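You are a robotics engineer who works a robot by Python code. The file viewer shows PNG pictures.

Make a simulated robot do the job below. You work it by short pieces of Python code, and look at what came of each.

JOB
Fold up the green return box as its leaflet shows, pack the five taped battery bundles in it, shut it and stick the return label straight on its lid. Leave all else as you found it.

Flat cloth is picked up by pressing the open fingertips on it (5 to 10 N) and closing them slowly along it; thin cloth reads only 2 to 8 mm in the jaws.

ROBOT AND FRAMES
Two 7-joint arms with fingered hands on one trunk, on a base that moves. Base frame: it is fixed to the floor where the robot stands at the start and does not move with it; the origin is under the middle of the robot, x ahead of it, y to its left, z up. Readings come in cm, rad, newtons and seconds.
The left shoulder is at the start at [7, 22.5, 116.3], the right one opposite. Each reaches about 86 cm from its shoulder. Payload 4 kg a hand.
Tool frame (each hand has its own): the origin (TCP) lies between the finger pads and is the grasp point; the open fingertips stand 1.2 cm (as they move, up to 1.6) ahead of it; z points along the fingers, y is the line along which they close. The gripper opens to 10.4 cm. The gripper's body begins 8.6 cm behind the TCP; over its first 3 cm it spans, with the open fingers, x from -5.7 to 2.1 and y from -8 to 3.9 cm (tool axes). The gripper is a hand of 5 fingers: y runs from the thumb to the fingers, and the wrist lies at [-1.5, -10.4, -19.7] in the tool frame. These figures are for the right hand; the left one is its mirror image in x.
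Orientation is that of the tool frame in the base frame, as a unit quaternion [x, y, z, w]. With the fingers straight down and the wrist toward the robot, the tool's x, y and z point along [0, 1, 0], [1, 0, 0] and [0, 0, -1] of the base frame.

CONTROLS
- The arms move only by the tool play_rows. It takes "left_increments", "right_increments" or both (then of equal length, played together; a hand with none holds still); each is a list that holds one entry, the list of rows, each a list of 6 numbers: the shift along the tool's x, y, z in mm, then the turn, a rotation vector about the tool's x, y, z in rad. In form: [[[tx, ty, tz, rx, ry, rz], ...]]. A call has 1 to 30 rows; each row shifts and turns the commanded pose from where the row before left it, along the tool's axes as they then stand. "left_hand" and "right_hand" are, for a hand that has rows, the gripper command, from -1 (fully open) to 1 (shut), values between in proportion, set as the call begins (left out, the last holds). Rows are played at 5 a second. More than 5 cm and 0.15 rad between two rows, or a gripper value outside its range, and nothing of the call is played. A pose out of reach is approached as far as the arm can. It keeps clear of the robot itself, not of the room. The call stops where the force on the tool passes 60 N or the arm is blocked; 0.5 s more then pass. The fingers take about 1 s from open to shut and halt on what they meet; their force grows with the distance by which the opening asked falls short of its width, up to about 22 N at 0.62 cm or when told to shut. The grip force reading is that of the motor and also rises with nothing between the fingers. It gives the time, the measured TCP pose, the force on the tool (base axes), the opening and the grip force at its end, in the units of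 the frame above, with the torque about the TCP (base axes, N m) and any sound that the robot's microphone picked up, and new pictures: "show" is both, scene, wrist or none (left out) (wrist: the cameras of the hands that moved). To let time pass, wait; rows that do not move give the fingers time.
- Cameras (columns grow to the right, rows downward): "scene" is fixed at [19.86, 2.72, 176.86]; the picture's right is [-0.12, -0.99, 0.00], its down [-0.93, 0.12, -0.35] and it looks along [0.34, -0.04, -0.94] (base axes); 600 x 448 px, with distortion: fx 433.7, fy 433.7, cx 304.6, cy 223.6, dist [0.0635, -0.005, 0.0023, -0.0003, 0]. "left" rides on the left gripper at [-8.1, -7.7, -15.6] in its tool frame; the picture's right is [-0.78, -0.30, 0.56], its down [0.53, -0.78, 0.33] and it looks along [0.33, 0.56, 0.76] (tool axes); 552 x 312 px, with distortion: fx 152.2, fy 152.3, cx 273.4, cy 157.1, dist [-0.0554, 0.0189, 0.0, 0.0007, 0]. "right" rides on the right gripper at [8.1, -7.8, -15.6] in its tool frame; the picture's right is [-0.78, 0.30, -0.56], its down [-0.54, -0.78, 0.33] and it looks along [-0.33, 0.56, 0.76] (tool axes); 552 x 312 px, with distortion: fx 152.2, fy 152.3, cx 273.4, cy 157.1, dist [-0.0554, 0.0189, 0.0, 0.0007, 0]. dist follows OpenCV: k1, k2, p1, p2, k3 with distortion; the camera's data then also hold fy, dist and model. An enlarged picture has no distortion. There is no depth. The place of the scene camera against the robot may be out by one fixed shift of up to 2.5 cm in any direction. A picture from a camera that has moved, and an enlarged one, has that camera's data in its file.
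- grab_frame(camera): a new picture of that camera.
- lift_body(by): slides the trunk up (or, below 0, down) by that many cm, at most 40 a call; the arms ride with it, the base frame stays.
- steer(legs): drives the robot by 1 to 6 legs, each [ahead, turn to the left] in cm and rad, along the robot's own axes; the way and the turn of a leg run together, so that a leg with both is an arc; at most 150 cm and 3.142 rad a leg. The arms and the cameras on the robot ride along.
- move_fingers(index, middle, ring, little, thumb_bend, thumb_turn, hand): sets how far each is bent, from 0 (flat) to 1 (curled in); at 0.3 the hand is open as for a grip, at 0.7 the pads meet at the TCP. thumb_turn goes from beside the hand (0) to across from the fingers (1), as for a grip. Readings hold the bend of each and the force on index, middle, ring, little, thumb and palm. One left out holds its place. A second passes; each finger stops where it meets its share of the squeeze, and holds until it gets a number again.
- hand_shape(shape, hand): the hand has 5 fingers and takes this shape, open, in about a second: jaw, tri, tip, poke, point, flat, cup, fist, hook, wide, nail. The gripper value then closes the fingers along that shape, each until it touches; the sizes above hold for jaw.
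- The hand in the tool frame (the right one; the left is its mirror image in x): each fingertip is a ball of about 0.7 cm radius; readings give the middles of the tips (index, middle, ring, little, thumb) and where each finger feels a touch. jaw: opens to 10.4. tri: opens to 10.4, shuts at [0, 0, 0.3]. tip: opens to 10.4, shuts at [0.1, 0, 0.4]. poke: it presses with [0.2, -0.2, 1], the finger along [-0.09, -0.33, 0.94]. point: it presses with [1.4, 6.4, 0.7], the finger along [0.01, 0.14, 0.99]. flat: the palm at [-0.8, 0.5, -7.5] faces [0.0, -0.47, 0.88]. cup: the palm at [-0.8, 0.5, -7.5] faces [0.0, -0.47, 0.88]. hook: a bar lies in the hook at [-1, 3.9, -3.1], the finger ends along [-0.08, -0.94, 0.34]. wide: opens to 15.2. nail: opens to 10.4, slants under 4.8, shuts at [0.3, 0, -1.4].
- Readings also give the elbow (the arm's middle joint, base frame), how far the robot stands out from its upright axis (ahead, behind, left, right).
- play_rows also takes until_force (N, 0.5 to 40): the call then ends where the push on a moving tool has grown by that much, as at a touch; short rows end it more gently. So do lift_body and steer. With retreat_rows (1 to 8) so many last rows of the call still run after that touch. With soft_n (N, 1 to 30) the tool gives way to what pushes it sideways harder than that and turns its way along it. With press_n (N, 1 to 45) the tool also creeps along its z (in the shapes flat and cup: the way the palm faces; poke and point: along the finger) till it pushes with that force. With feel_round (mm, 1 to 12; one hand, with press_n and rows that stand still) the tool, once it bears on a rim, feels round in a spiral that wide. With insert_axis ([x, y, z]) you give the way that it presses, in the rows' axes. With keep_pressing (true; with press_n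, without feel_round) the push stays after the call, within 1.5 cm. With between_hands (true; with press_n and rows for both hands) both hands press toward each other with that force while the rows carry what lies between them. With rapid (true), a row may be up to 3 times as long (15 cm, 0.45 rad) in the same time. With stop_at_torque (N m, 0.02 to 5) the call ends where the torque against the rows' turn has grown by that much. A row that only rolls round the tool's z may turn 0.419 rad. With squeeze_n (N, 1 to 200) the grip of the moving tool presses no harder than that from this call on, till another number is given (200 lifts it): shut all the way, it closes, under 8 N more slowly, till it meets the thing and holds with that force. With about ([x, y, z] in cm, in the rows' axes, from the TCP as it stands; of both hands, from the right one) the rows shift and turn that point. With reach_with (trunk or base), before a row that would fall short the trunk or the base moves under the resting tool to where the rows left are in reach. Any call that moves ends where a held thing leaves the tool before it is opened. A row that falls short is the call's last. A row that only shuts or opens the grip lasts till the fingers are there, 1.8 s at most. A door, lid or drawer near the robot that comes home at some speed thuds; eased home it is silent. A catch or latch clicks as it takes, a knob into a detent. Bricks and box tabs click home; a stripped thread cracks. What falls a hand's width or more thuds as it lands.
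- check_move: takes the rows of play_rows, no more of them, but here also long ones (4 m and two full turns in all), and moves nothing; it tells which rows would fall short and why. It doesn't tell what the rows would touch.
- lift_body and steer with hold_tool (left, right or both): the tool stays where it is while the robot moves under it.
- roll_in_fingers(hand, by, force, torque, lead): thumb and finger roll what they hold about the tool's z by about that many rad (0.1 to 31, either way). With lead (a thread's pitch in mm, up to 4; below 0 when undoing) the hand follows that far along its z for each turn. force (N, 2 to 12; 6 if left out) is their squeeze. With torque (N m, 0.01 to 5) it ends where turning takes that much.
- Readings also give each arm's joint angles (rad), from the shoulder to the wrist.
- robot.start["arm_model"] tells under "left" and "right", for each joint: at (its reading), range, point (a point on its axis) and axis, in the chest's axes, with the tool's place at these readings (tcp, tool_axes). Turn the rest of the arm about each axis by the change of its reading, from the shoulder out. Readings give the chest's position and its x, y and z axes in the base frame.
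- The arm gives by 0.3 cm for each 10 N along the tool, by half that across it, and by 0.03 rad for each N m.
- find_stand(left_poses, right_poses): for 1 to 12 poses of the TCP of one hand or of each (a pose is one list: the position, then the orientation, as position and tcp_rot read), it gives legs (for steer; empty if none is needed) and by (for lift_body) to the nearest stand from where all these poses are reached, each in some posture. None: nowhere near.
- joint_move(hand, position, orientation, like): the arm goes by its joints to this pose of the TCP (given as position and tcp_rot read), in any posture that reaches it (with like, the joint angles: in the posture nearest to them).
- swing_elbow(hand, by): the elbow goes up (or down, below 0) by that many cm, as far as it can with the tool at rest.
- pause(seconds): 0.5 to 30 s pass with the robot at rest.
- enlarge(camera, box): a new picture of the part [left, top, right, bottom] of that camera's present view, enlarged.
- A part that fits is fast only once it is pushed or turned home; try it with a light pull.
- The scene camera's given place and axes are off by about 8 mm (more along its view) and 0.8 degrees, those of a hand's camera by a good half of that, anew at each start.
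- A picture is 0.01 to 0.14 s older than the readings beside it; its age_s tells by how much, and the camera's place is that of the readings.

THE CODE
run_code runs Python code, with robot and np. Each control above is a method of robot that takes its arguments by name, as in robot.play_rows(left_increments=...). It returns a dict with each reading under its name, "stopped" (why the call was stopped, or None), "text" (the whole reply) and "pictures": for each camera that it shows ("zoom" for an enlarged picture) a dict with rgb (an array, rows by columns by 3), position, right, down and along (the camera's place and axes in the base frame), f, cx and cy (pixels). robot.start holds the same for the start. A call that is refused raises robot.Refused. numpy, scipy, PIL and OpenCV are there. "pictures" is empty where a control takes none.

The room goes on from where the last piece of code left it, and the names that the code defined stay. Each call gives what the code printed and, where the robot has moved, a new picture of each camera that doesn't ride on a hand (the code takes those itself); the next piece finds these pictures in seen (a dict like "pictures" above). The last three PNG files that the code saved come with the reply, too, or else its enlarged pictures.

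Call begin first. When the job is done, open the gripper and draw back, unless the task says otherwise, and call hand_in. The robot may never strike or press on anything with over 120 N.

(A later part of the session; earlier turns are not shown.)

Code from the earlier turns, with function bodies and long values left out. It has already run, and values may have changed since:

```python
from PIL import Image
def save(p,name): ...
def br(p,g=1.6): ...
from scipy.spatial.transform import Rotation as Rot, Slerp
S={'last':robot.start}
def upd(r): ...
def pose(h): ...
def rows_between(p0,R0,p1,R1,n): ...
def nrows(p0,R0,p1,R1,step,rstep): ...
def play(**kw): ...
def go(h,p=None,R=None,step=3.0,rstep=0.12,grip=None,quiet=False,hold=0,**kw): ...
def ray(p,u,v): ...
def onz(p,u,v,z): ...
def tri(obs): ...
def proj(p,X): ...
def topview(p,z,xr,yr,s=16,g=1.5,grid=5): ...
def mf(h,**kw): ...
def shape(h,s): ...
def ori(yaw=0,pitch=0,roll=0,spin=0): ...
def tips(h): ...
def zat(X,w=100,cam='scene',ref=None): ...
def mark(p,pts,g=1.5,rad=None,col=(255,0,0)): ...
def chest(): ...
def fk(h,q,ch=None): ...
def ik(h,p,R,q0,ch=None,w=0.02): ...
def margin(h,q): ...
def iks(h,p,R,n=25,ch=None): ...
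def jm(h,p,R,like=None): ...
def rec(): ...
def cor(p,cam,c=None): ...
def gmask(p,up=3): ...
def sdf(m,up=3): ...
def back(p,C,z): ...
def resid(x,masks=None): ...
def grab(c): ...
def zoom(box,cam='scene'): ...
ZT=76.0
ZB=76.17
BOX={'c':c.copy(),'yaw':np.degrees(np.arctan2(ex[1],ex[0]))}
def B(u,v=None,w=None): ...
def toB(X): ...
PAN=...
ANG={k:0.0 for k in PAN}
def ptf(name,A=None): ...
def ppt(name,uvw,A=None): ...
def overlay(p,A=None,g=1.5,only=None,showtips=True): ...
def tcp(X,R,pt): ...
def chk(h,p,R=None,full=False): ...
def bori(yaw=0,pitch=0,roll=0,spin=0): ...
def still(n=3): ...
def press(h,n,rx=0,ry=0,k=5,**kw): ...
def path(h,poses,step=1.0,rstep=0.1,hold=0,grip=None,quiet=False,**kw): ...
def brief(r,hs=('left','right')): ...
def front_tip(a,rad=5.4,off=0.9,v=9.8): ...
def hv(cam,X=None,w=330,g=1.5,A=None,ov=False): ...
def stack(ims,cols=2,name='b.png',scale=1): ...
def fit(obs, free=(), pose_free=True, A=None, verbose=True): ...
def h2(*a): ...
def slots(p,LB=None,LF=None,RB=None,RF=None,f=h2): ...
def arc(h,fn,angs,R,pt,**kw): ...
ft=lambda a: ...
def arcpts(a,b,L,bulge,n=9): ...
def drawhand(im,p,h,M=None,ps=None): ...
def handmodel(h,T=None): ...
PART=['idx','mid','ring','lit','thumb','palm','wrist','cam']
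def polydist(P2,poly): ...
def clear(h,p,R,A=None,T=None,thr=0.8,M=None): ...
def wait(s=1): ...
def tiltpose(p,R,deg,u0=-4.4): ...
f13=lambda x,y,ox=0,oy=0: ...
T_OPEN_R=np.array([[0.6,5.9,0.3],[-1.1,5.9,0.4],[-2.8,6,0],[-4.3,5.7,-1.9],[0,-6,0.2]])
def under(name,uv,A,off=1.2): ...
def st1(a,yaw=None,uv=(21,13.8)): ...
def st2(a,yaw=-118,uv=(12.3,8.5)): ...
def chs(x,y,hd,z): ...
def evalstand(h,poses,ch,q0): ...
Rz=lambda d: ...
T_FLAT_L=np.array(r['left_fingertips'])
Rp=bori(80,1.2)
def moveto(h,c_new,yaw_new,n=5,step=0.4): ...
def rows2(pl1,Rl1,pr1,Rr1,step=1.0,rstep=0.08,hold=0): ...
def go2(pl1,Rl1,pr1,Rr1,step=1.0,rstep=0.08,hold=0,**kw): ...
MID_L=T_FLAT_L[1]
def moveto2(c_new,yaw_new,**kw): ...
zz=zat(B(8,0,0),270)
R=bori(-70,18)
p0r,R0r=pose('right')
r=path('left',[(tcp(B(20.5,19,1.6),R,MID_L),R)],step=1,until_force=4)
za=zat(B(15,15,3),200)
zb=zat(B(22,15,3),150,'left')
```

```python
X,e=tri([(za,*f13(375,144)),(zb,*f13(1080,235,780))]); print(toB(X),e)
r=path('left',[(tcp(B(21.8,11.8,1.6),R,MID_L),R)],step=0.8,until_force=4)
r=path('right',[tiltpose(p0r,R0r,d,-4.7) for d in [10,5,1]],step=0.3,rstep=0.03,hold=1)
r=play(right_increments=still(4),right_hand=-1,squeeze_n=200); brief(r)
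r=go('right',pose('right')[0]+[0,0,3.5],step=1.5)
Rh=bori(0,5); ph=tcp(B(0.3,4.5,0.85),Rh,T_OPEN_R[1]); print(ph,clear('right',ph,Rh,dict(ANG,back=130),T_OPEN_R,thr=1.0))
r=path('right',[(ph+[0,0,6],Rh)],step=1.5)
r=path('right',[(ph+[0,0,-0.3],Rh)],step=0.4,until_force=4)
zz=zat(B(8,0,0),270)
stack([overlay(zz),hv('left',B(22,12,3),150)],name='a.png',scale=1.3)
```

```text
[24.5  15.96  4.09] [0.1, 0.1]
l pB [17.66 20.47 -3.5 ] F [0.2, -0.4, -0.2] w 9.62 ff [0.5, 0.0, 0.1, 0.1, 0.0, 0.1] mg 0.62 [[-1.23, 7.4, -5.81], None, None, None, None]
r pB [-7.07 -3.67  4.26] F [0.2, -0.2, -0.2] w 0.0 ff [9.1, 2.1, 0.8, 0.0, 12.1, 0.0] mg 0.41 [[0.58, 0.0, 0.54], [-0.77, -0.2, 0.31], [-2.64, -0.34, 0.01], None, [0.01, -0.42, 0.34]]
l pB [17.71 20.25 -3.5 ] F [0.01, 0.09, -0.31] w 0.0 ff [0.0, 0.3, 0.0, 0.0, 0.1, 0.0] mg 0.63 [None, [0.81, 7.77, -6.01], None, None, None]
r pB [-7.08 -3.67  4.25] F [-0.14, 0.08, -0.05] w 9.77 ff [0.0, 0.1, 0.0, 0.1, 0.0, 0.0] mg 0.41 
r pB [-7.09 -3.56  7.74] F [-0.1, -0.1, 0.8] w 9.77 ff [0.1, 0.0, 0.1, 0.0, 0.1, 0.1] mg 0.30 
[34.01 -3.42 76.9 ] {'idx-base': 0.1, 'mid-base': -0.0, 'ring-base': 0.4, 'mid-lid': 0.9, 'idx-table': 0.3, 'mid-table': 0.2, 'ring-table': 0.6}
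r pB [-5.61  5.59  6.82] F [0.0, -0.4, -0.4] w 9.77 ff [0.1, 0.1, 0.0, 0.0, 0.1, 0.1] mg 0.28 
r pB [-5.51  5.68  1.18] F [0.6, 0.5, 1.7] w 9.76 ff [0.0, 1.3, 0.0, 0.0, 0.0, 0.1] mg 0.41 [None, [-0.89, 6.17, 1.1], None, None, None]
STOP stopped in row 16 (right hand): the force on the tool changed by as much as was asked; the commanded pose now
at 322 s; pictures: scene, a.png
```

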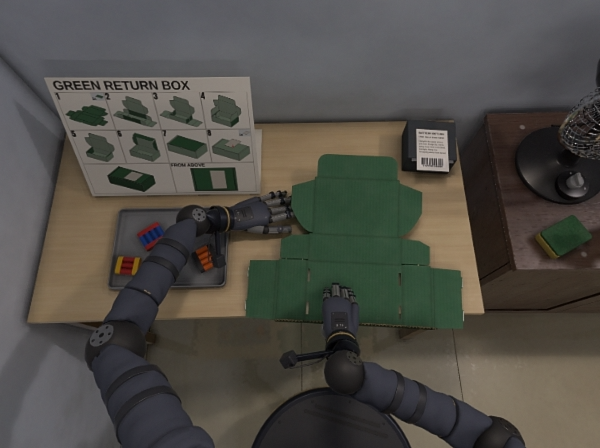

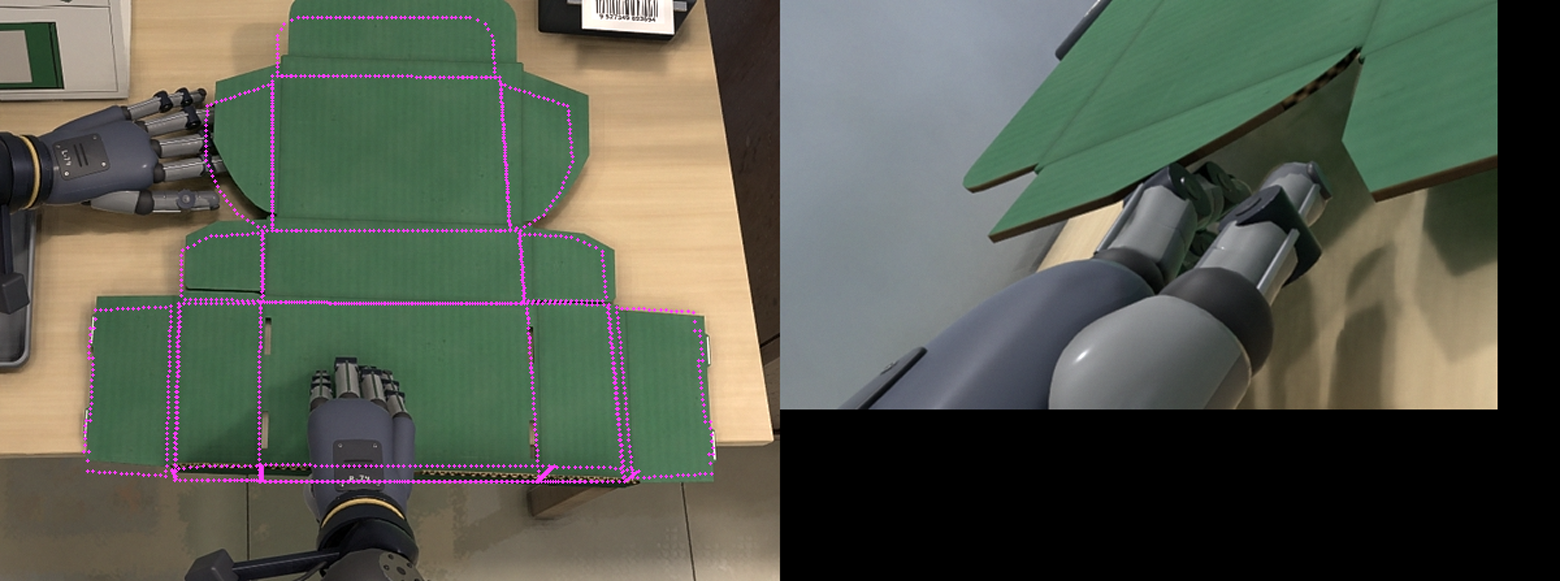

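```python
r=press('right',20,k=7)
ML=handmodel('left',T_FLAT_L)
def pdist(h,p,R,A,names,M):
    X=toB(p+R.apply(M[:,:3])); best=(9,None,None)
    for k in names:
        Rk,t=ptf(k,A); L=(X-t)@Rk; d=np.hypot(polydist(L[:,:2],PAN[k][3]),L[:,2]+0.12)-M[:,3]-0.15
        i=d.argmin()
        if d[i]<best[0]: best=(d[i],PART[int(M[i,4])]+'-'+k,L[i,:2])
    return best
def touchpose(h,name,uv,A,R,pt,M,names=None,start=6):
    for off in np.arange(start,0.5,-0.05):
        p=tcp(under(name,uv,A,off),R,pt); d=pdist(h,p,R,A,names or [name],M)
        if d[0]<=0: break
    return p,d
P1={}
for a in [15,25,35,45,55,65,75,85,92]:
    A=dict(ANG,back=a,lid=min(a/2,14),dL=6); R=bori(-72-min(a,70)*0.45,18-min(a,60)*0.1,0)
    p,d=touchpose('left','dL',(21.5,12.3),A,R,MID_L,ML,['dL','lid','ebL','back']); P1[a]=(p,R); print(a,toB(p),d,p+R.apply(T_FLAT_L[3]),p+R.apply([1.5,-10.4,-19.7]))
```

```text
right [34.22, -3.33, 76.69] [-8.1, -2.1, 20.5] [0.0, 20.3, 0.0, 0.0, 0.1, 0.0] None
15 [18.98 21.87 -3.01] (np.float64(-0.033982345313139234), 'idx-dL', array([19.42, 16.15])) [66.31  4.13 78.9 ] [60.63 25.46 89.1 ]
25 [19.14 22.18  0.2 ] (np.float64(-0.037508617124292515), 'idx-dL', array([20.44, 16.37])) [66.04  3.86 82.  ] [62.06 25.4  92.57]
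35 [18.7  22.39  2.97] (np.float64(-0.009031287792029191), 'idx-dL', array([20.97, 15.5 ])) [65.11  3.62 84.66] [62.82 25.21 95.61]
45 [17.85 22.53  5.34] (np.float64(-0.019768933391046323), 'idx-dL', array([21.6 , 15.63])) [63.73  3.4  86.92] [63.1  24.91 98.24]
55 [16.52 22.59  7.42] (np.float64(-0.041166782262426066), 'idx-dL', array([22.17, 15.73])) [61.81  3.2  88.89] [ 62.82  24.5  100.58]
65 [15.01 22.57  8.95] (np.float64(-0.037329033000960216), 'idx-dL', array([21.42, 14.01])) [59.69  3.04 90.36] [ 62.34  24.09 102.23]
75 [12.99 22.52  9.94] (np.float64(-0.0016660342428634622), 'idx-dL', array([21.78, 14.08])) [57.36  3.11 91.35] [ 60.84  24.04 103.21]
85 [10.4  22.51 10.48] (np.float64(-0.0243618813907632), 'idx-dL', array([22.11, 14.08])) [54.78  3.4  91.89] [ 58.26  24.34 103.75]
92 [ 8.52 22.5  10.56] (np.float64(-0.036225090159198364), 'idx-dL', array([22.34, 14.07])) [52.92  3.62 91.97] [ 56.39  24.55 103.84]
at 326 s; pictures: scene
```

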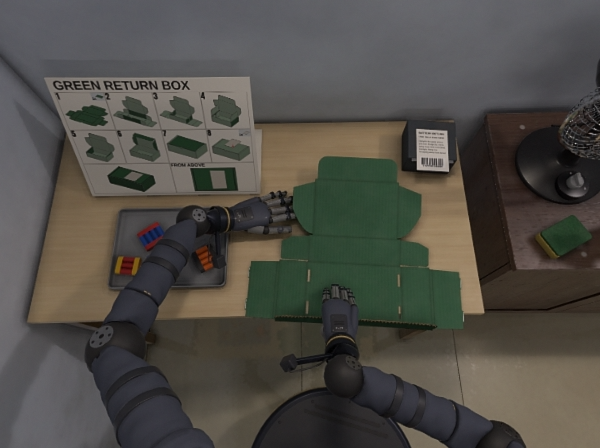

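```python
for a in [15,25,35,45,55]:
    r=path('left',[P1[a]],step=0.8,rstep=0.05,hold=0)
brief(r,('right',))
zz=zat(B(6,0,3),260)
stack([overlay(zz,dict(ANG,back=55,lid=14,dL=6)),hv('left'),hv('right')],name='a.png',scale=1.3)
```

```text
l pB [19.02 22.01 -3.16] F [-0.1, 2.4, -1.9] w 9.6 ff [2.2, 0.0, 0.0, 0.0, 0.0, 0.1] mg 0.67 [[-1.14, 9.32, -3.8], None, None, None, None]
l pB [19.15 22.11  0.07] F [-0.3, 0.9, -2.2] w 9.6 ff [2.0, 0.0, 0.0, 0.1, 0.0, 0.0] mg 0.71 [[-1.63, 9.92, -3.02], None, None, None, None]
l pB [18.73 22.31  3.05] F [0.8, 1.2, -1.2] w 0.0 ff [0.0, 2.0, 0.1, 0.0, 0.0, 0.0] mg 0.73 [None, [0.71, 11.0, -1.44], None, None, None]
l pB [17.84 22.55  5.39] F [0.2, 0.8, -0.4] w 0.0 ff [0.1, 0.0, 0.0, 0.0, 0.1, 0.0] mg 0.68 
l pB [16.59 22.72  7.42] F [0.0, 0.0, 0.2] w 0.0 ff [0.0, 0.1, 0.0, 0.0, 0.0, 0.0] mg 0.63 
r pB [-5.15  5.63  0.36] F [-1.7, -2.0, 20.4] w 9.72 ff [0.0, 19.8, 0.1, 0.0, 0.0, 0.0] mg 0.42 [None, [-0.96, 6.28, 1.06], None, None, None]
at 337 s; pictures: scene, a.png
```

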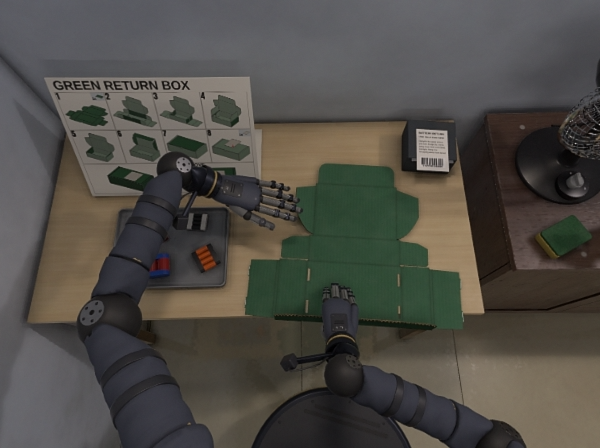

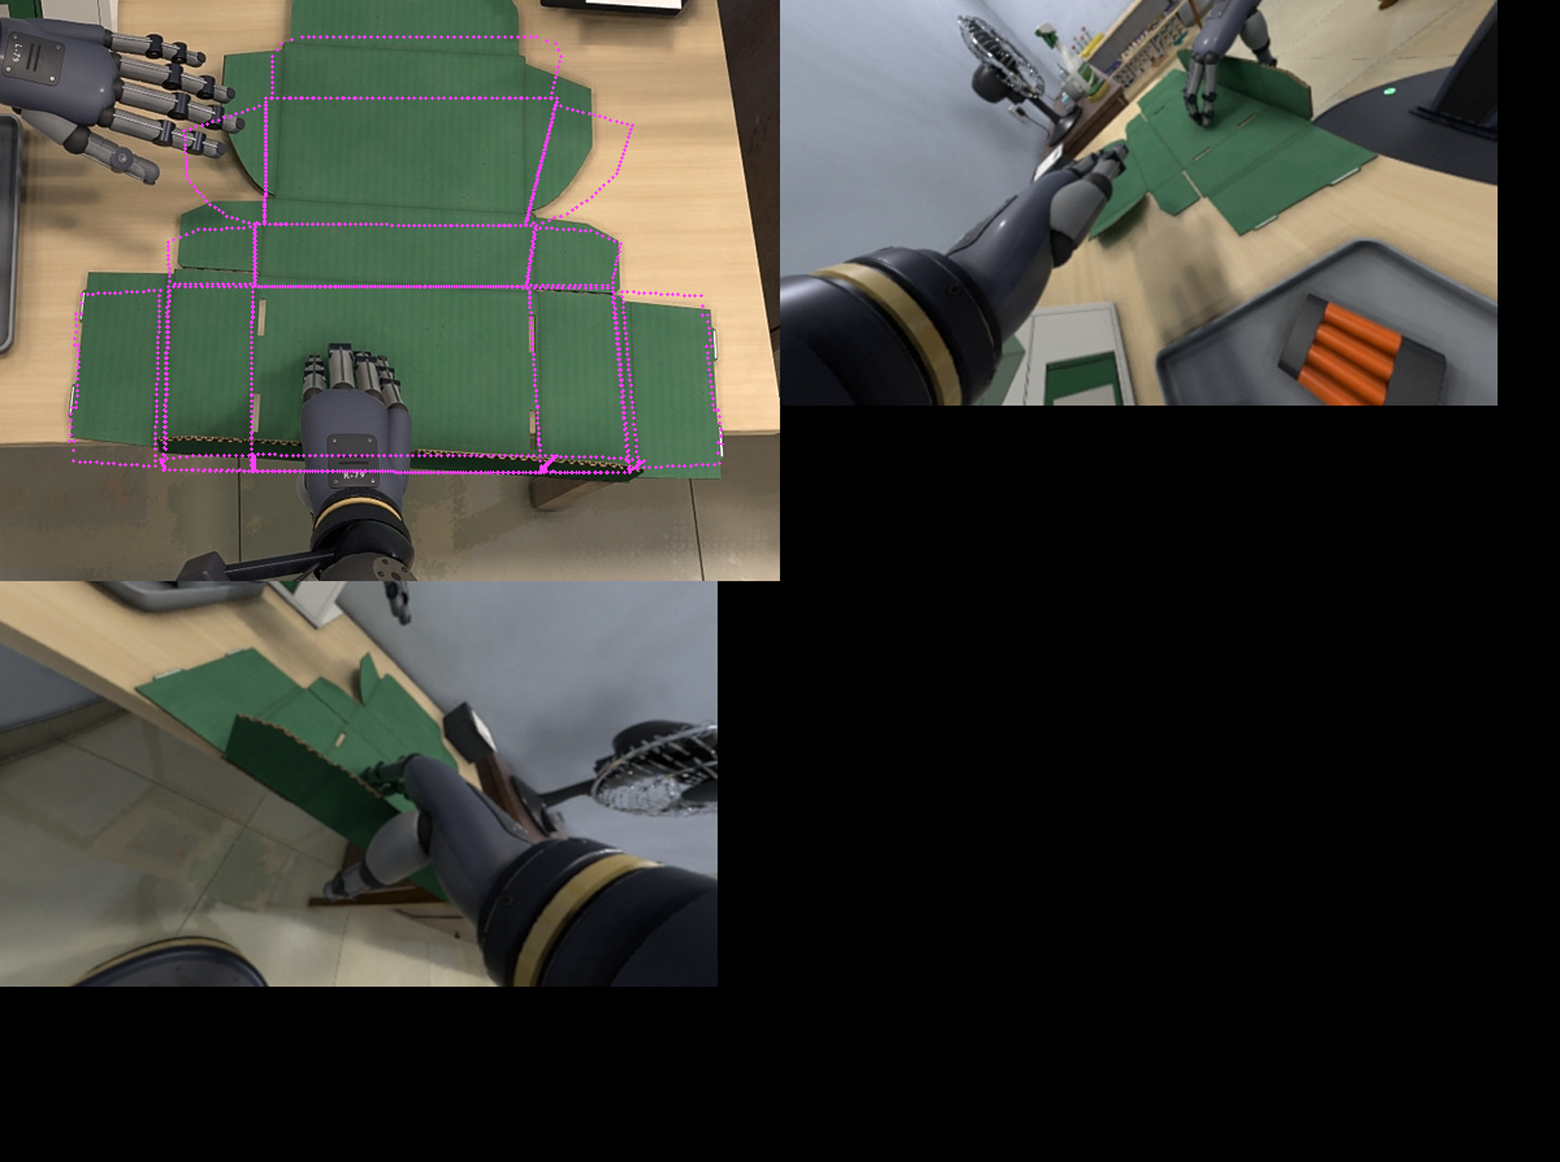

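```python
R=bori(-75,15)
r=path('left',[(tcp(B(19,22,8),R,MID_L),R),(tcp(B(21,21,3),R,MID_L),R)],step=1.5)
za=zat(B(15,3,3),200); zb=zat(B(20,10,2),150,'left'); zc=zat(B(20,5,3),120,'right')
stack([br(za),br(zb),br(zc)],name='a.png',scale=1.3)
```

```text
l pB [17.34 30.08 -1.53] F [-0.1, -0.2, -0.7] w 0.0 ff [0.0, 0.0, 0.0, 0.0, 0.1, 0.1] mg 0.58
at 343 s; pictures: scene, a.png
```

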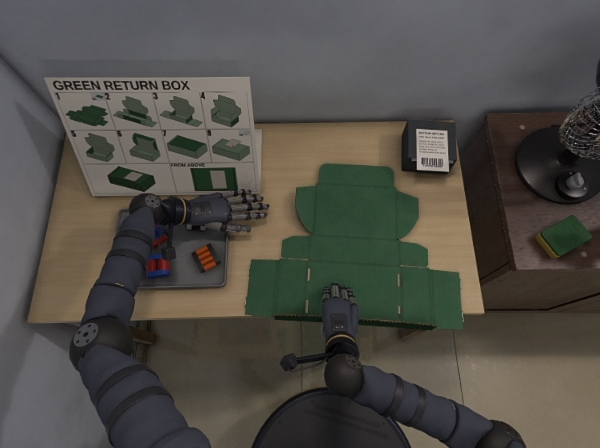

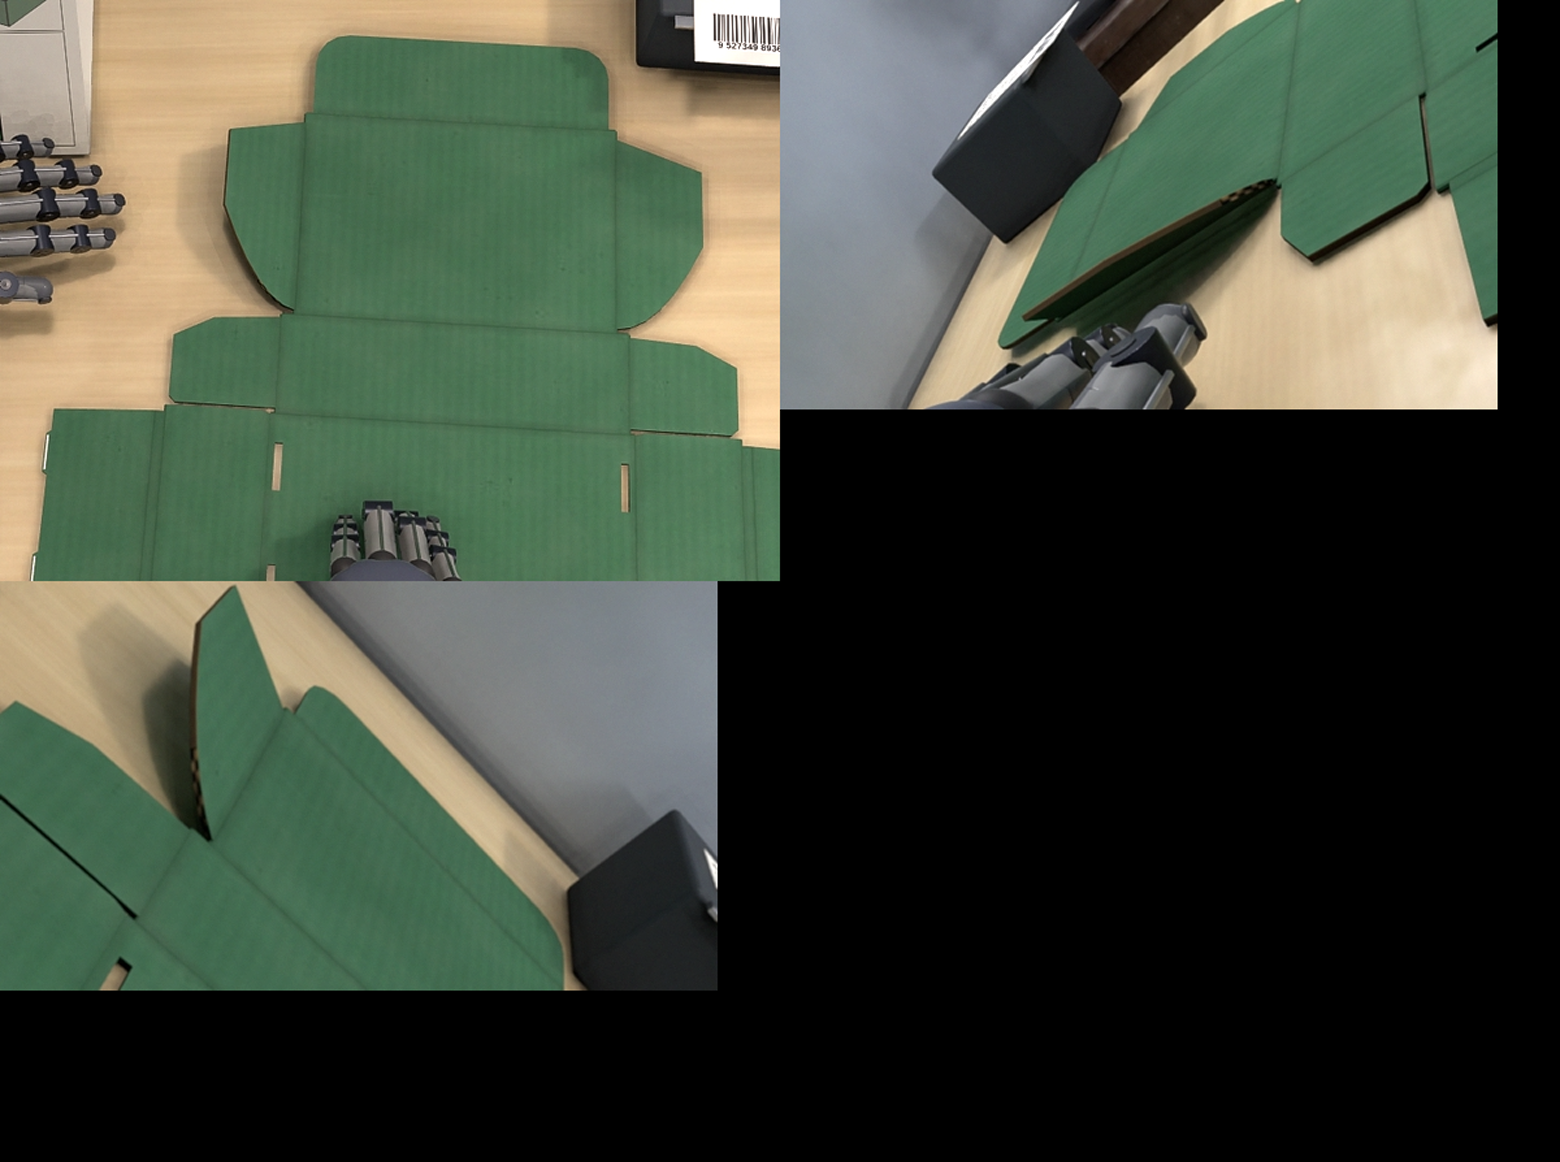

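```python
g=lambda x,y:f13(x,y); gb=lambda x,y:f13(x,y,780); gc=lambda x,y:f13(x,y,0,581)
for nm,o in [('lidFL',[(za,*g(305,113)),(zc,*gc(286,707))]),('lid hinge L',[(za,*g(296,313)),(zb,*gb(1279,183)),(zc,*gc(211,839))]),('dust',[(za,*g(231,129)),(zb,*gb(1025,316)),(zc,*gc(236,586))]),('dust2',[(za,*g(225,203)),(zc,*gc(201,621))]),('ear',[(za,*g(174,335)),(zb,*gb(1312,259))])]:
    X,e=tri(o); print(nm,toB(X),e)
fit(slots(za,LB=((279,443),(276,490)),RB=((625,464),(625,512)),f=g)+[(za,'siL',(6.55,24.7),g(53,409)),(za,'lid',(27.8,10.05),g(305,113)),(zc,'lid',(27.8,10.05),gc(286,707)),(za,'lid',(27.8,-10.05),g(616,130)),(za,'dL',(25,15.8),g(231,129)),(zc,'dL',(25,15.8),gc(236,586)),(za,'ebL',(11.8,17.65),g(174,335)),(zb,'ebL',(11.8,17.65),gb(1312,259))],free=['back','lid','dL'])
stack([overlay(za),overlay(zb),overlay(zc)],name='a.png',scale=1.3)
```

```text
lidFL [28.33  8.3   0.63] [0.15, 0.15]
lid hinge L [14.88  9.04 -0.27] [0.11, 0.33, 0.4]
dust [26.15 13.12  3.  ] [0.14, 0.25, 0.32]
dust2 [20.95 13.44  3.12] [0.13, 0.13]
ear [13.26 16.82 -0.37] [0.05, 0.05]
box [39.22 -9.83 76.17] -10.44 {'back': np.float64(-5.6), 'lid': np.float64(9.7), 'dL': np.float64(33.7)} res [-0.6 -0.3 -0.7 -0.4 -0.5  0.9 -0.4  0.4  2.1 -1.2  3.8 -1.9 -1.5  1.4
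 -0.9 -1.1  1.9  0.2 -1.6 -3.1  1.3  1.5  1.  -0.2]
at 343 s; pictures: a.png
```

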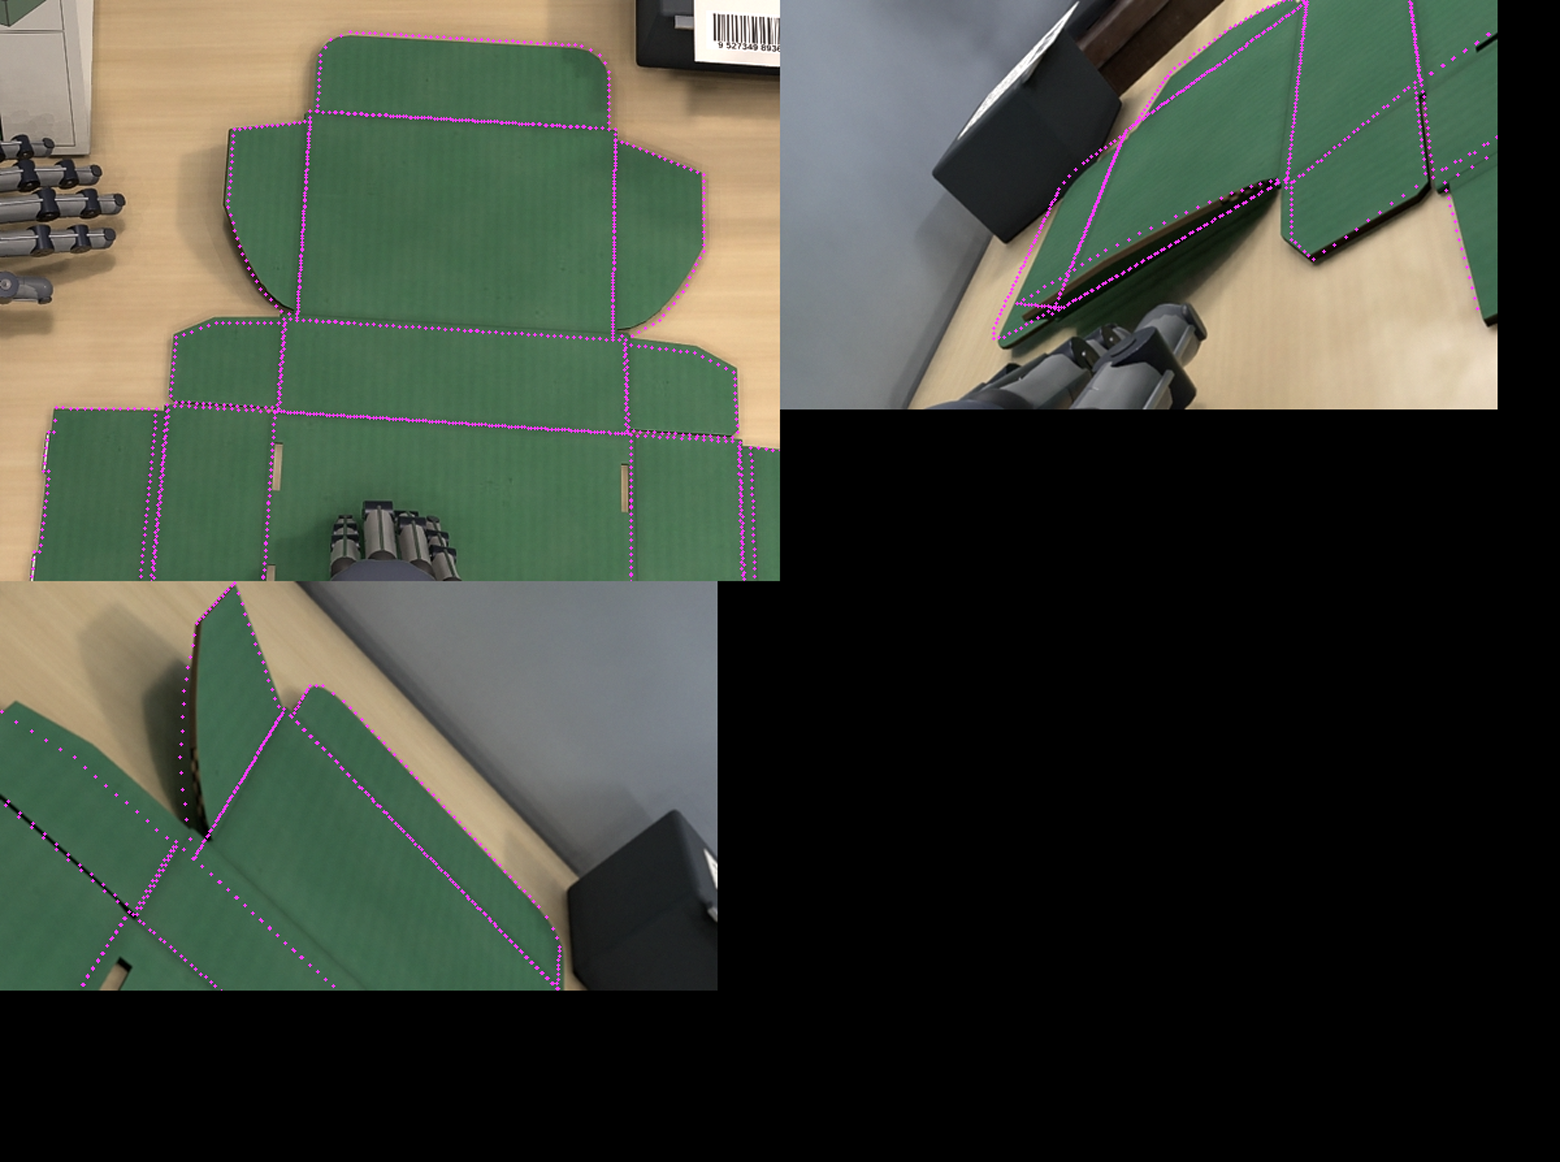

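```python
ANG.update(back=0,lid=3,dL=33)
r=go('right',pose('right')[0]+[0,0,8],step=2)
r=shape('right','wide'); r=play(right_increments=still(5),right_hand=-1); T_WIDE_R=np.array(r['right_fingertips']); print(T_WIDE_R)
Rh=bori(88,1.5); ph=B(1.5,0,-0.3); print(chk('right',ph+[0,0,8],Rh),clear('right',ph,Rh))
r=path('right',[(ph+[0,0,8],Rh),(ph+[0,0,2.5],Rh)],step=2)
r=path('right',[(ph+[0,0,-1.3],Rh)],step=0.4,until_force=4)
r=press('right',16,k=6); brief(r,('right',)); print(r['right_fingertips'])
```

```text
r pB [-5.55  5.38  7.19] F [-0.6, 0.0, 0.3] w 9.75 ff [0.0, 0.0, 0.1, 0.0, 0.0, 0.0] mg 0.28 
[[ 0.66  8.33 -1.39]
 [-1.05  8.28 -1.26]
 [-2.91  8.36 -1.66]
 [-4.6   7.85 -3.81]
 [-0.06 -8.44 -1.51]]
every row is in reach {'idx-base': 0.4, 'mid-base': 0.3, 'ring-base': 0.7, 'thumb-base': 0.1, 'idx-table': 0.6, 'mid-table': 0.5, 'thumb-table': 0.3}
r pB [1.68 0.08 2.22] F [0.0, 0.2, 0.2] w 15.11 ff [0.1, 0.0, 0.0, 0.0, 0.1, 0.0] mg 0.57 
r pB [ 1.34 -0.01 -0.51] F [-0.3, -1.0, 1.8] w 15.12 ff [0.1, 0.1, 0.0, 0.1, 2.1, 0.0] mg 0.56 [None, None, None, None, [0.0, -8.41, -0.96]]
STOP stopped in row 10 (right hand): the force on the tool changed by as much as was asked; the commanded pose now 
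right [40.59, -9.92, 75.41] [-0.3, -1.5, 15.9] [0.0, 4.9, 0.1, 0.0, 10.1, 0.1] None
r pB [ 1.36  0.16 -0.76] F [-0.57, -1.55, 12.93] w 15.12 ff [0.0, 4.9, 0.1, 0.0, 10.1, 0.1] mg 0.56 [None, [-0.88, 8.81, -0.67], None, None, [0.02, -8.43, -1.13]]
[[0.66, 8.33, -1.39], [-1.13, 8.38, -1.37], [-2.91, 8.36, -1.66], [-4.6, 7.85, -3.81], [0.06, -8.4, -1.61]]
at 357 s; pictures: scene
```

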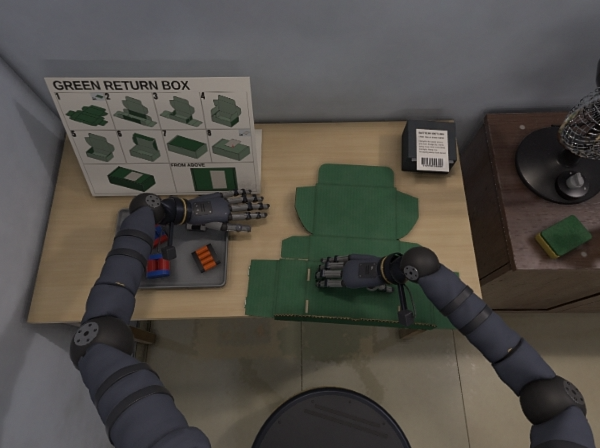

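```python
R=bori(-80,20)
for X in [B(22.5,17,1.3),B(23,5,1.8)]:
    p=tcp(X,R,MID_L); M=ML; W=p+R.apply(M[:,:3]); tr=(W[:,1]+M[:,3]>17.5)&(W[:,0]>43)&(W[:,0]<66); print('over tray',(W[tr,2]-M[tr,3]-ZT).min(),'leaflet',(W[:,0]+M[:,3])[W[:,1]+M[:,3]>9].max(),{k:v for k,v in clear('left',p,R,None,T_FLAT_L).items() if 'table' in k})
r=path('left',[(tcp(B(22.5,17,1.3),R,MID_L),R)],step=1,until_force=4)
r=path('left',[(tcp(B(23,12.6,1.2),R,MID_L),R)],step=0.6,until_force=4)
r=path('left',[(tcp(B(23,10,1.5),R,MID_L),R)],step=0.4,until_force=5)
stack([br(zat(B(15,5,3),200)),hv('left',B(20,10,2),150),hv('right',B(20,5,3),140)],name='a.png',scale=1.3)
```

```text
over tray 0.7635223417887573 leaflet 69.72323947085415 {'idx-table': 0.8, 'mid-table': 0.6, 'ring-table': 0.8, 'thumb-table': 0.6}
over tray 6.983838746524583 leaflet 67.14721813087303 {}
l pB [18.61 27.44 -3.42] F [-1.0, 0.7, 0.5] w 0.0 ff [0.1, 0.0, 0.1, 0.6, 0.1, 0.0] mg 0.09 [None, None, None, [5.84, 5.85, -4.79], None]
  left hand out of reach, approached as far as the arm can row 7 (row 7: the arm is stretched; short by 1.0 cm and 0.017 rad)
l pB [19.36 24.63 -3.67] F [-0.5, -0.1, -0.3] w 0.0 ff [0.0, 0.0, 0.0, 0.1, 0.1, 0.0] mg 0.15 
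  left hand out of reach, approached as far as the arm can row 6 (row 6: the arm is stretched; short by 0.6 cm and 0.0 rad)
l pB [20.21 18.97 -3.9 ] F [-0.8, 0.4, -0.1] w 0.0 ff [0.5, 0.3, 0.0, 0.0, 0.0, 0.0] mg 0.27 [[-1.58, 9.76, -2.82], None, None, None, None]
at 366 s; pictures: scene, a.png
```

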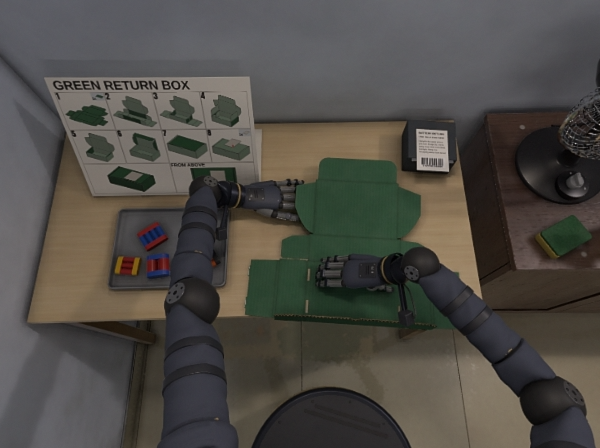

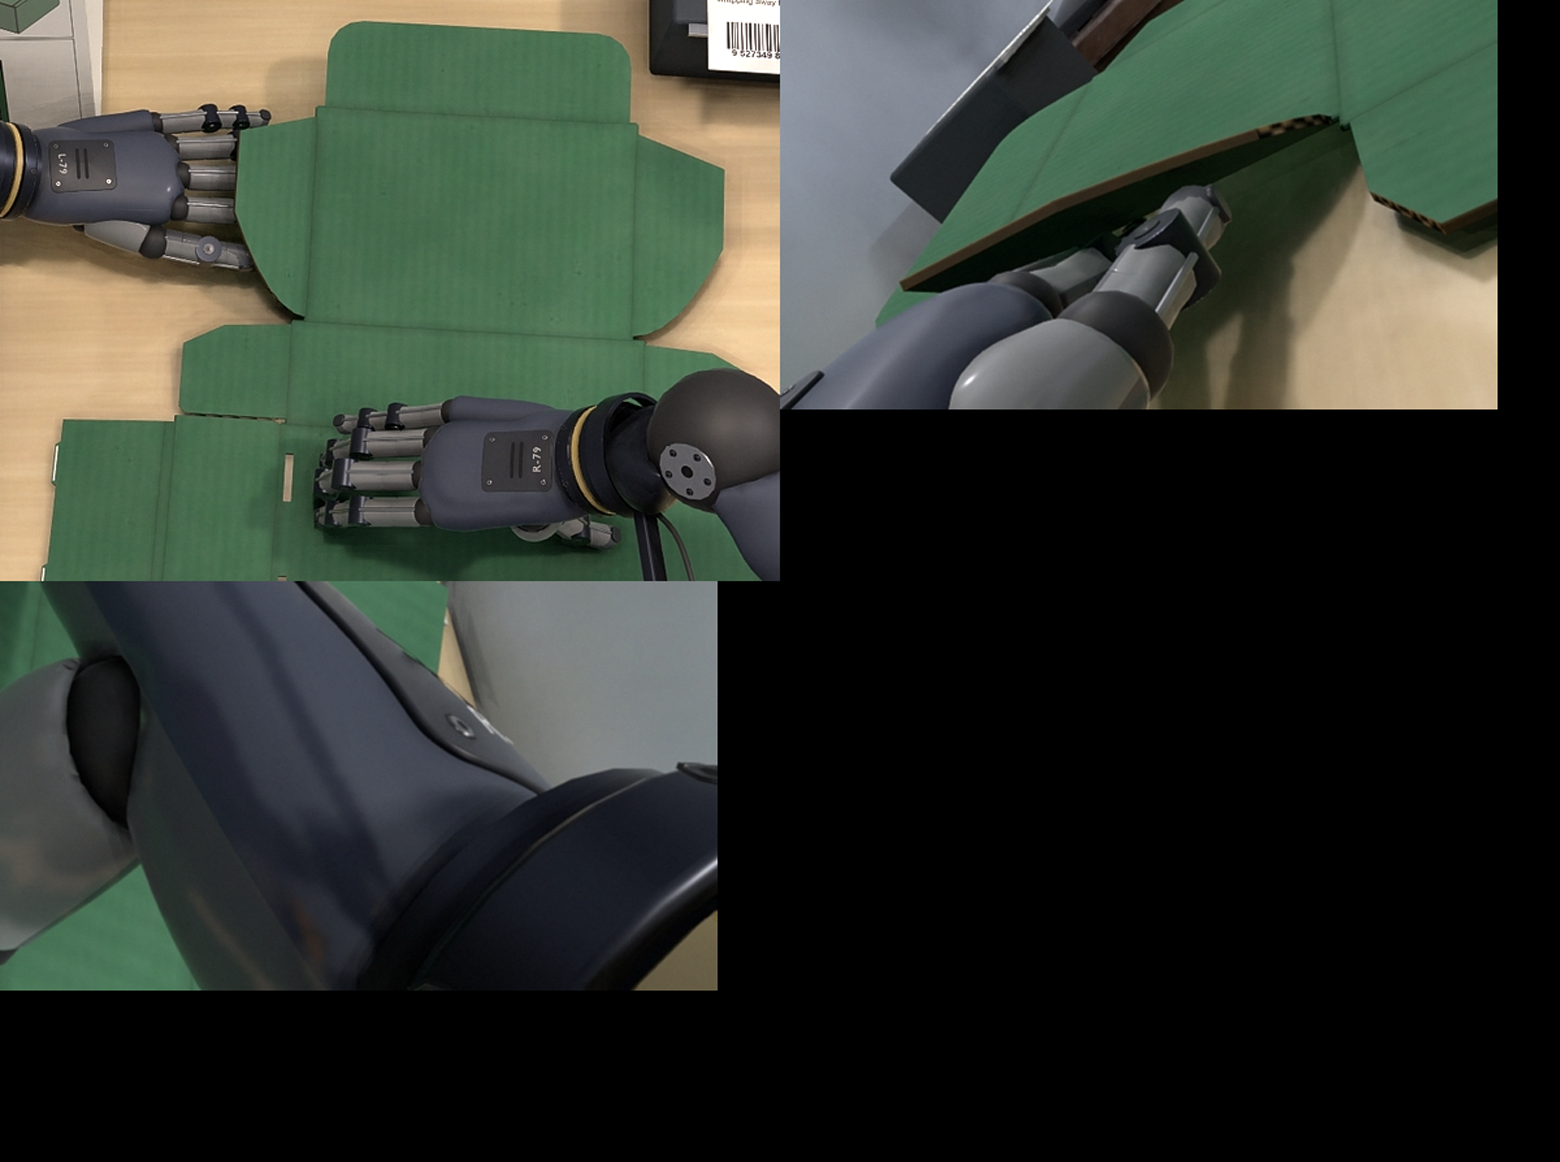

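```python
r=path('left',[(tcp(B(22.5,5,1.7),R,MID_L),R)],step=0.5,until_force=5)
def Ru(deg): return Rot.from_rotvec(Rz(BOX['yaw']).apply([0,-1,0])*np.radians(deg))  # same sense as folding the back wall up
P1={}
for a in [14,22,30,40,50,60,70]:
    A=dict(ANG,back=a,lid=3+min(a*0.5,13),dL=33); Rr=Ru(min(a*0.7,35))*bori(-82-a*0.15,20)
    p,d=touchpose('left','lid',(21.5,4.8),A,Rr,MID_L,ML,['dL','lid','ebL','back']); P1[a]=(p,Rr)
    W=p+Rr.apply(ML[:,:3])
    print(a,toB(p),round(d[0],2),d[1:],'maxx',(W[:,0]+ML[:,3])[W[:,1]+ML[:,3]>9].max().round(1),'minz',(W[:,2]-ML[:,3]).min().round(1),'R',round(pdist('right',*pose('right'),A,['lid','back','tuck','dL','dR','ebR'],handmodel('right'))[0],1))
print(evalstand('left',list(P1.values()),chest(),S['last']['left_joint angles']))
stack([br(zoom([180,130,280,205])),hv('left',B(20,10,2),150)],name='a.png',scale=1.3)
```

```text
l pB [20.16 15.33 -3.7 ] F [-0.1, 0.7, -2.6] w 0.0 ff [0.0, 0.0, 0.0, 0.0, 2.5, 0.0] mg 0.48 [None, None, None, None, [-4.77, 6.22, -4.78]]
STOP stopped in row 10 (left hand): the force on the tool changed by as much as was asked; the commanded pose now l
14 [21.02 13.95 -4.1 ] -0.02 ('idx-lid', array([19.33,  9.8 ])) maxx 66.8 minz 76.1 R 1.8
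22 [21.55 13.99 -1.84] -0.02 ('thumb-lid', array([16.75, 10.11])) maxx 66.6 minz 77.9 R 1.9
30 [21.73 14.02  0.3 ] -0.02 ('thumb-lid', array([17.08, 10.23])) maxx 66.0 minz 79.5 R 1.9
40 [21.47 14.06  2.81] -0.04 ('thumb-dL', array([17.38,  9.75])) maxx 64.7 minz 81.3 R 1.9
50 [20.78 14.1   5.22] -0.03 ('thumb-dL', array([17.69,  9.88])) maxx 63.1 minz 83.0 R 1.9
60 [19.46 14.12  7.07] -0.02 ('thumb-dL', array([18.46, 10.03])) maxx 62.0 minz 84.8 R 1.5
70 [17.68 14.14  8.71] -0.04 ('thumb-dL', array([19.29, 10.19])) maxx 60.4 minz 86.4 R 1.1
[0.53 0.7  0.79 0.8  0.81 0.82 0.83]
at 369 s; pictures: scene, a.png
```

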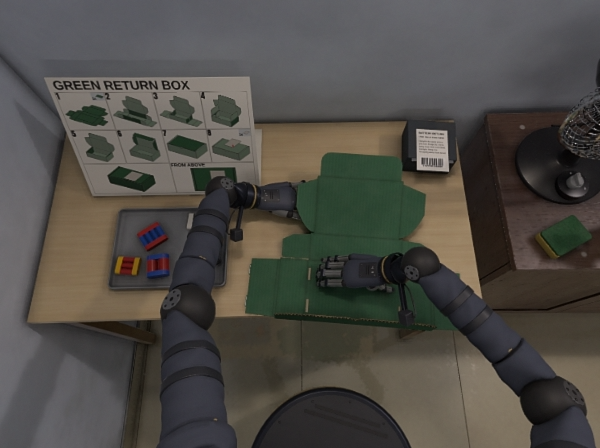

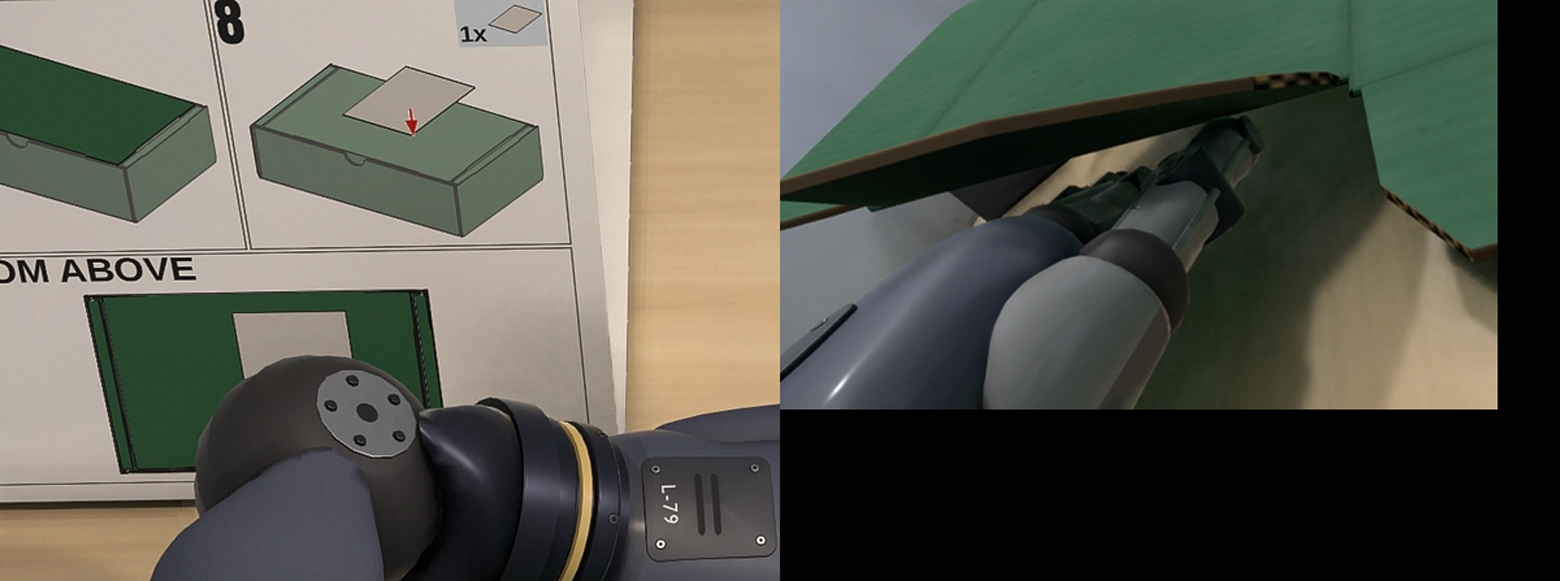

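```python
for a in [22,30,40,50,60,70]:
    r=path('left',[P1[a]],step=0.7,rstep=0.05)
    if r['stopped']: break
brief(r,('right',))
zz=zat(B(6,0,5),240)
stack([overlay(zz,dict(ANG,back=70,lid=16)),hv('left'),hv('right')],name='a.png',scale=1.3)
```

```text
l pB [21.51 14.6  -1.84] F [6.9, 8.1, -1.5] w 0.0 ff [0.0, 1.4, 0.0, 0.1, 9.4, 0.0] mg 0.67 [None, [0.83, 7.34, -6.03], None, None, [-4.58, 6.38, -4.84]]
l pB [21.7  13.84  0.51] F [7.5, 10.7, 0.1] w 0.0 ff [0.1, 1.0, 0.1, 0.0, 12.5, 0.1] mg 0.81 [None, [0.74, 7.19, -6.43], None, None, [-5.07, 6.11, -4.83]]
l pB [21.51 13.73  2.55] F [5.7, 7.7, -1.8] w 0.0 ff [0.0, 0.1, 0.0, 0.0, 10.8, 0.1] mg 0.81 [None, None, None, None, [-5.08, 6.04, -5.1]]
l pB [20.61 14.1   5.07] F [1.8, 1.4, -4.0] w 0.0 ff [0.0, 0.1, 0.0, 0.0, 4.8, 0.0] mg 0.83 [None, None, None, None, [-4.7, 6.24, -4.91]]
l pB [19.65 13.95  7.11] F [2.6, 2.2, -2.2] w 0.0 ff [0.0, 0.1, 0.0, 0.0, 4.0, 0.0] mg 0.84 [None, None, None, None, [-4.71, 6.24, -4.83]]
l pB [17.56 14.18  8.89] F [2.9, -0.6, -0.5] w 0.0 ff [0.0, 0.1, 0.0, 0.0, 1.8, 0.1] mg 0.84 [None, None, None, None, [-4.82, 6.25, -4.79]]
r pB [ 1.42 -0.01 -0.86] F [-2.8, -2.5, 16.1] w 15.08 ff [0.1, 6.4, 0.1, 0.0, 9.5, 0.0] mg 0.56 [None, [-0.85, 8.79, -0.52], None, None, [0.03, -8.42, -1.08]]
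at 377 s; pictures: scene, a.png
```

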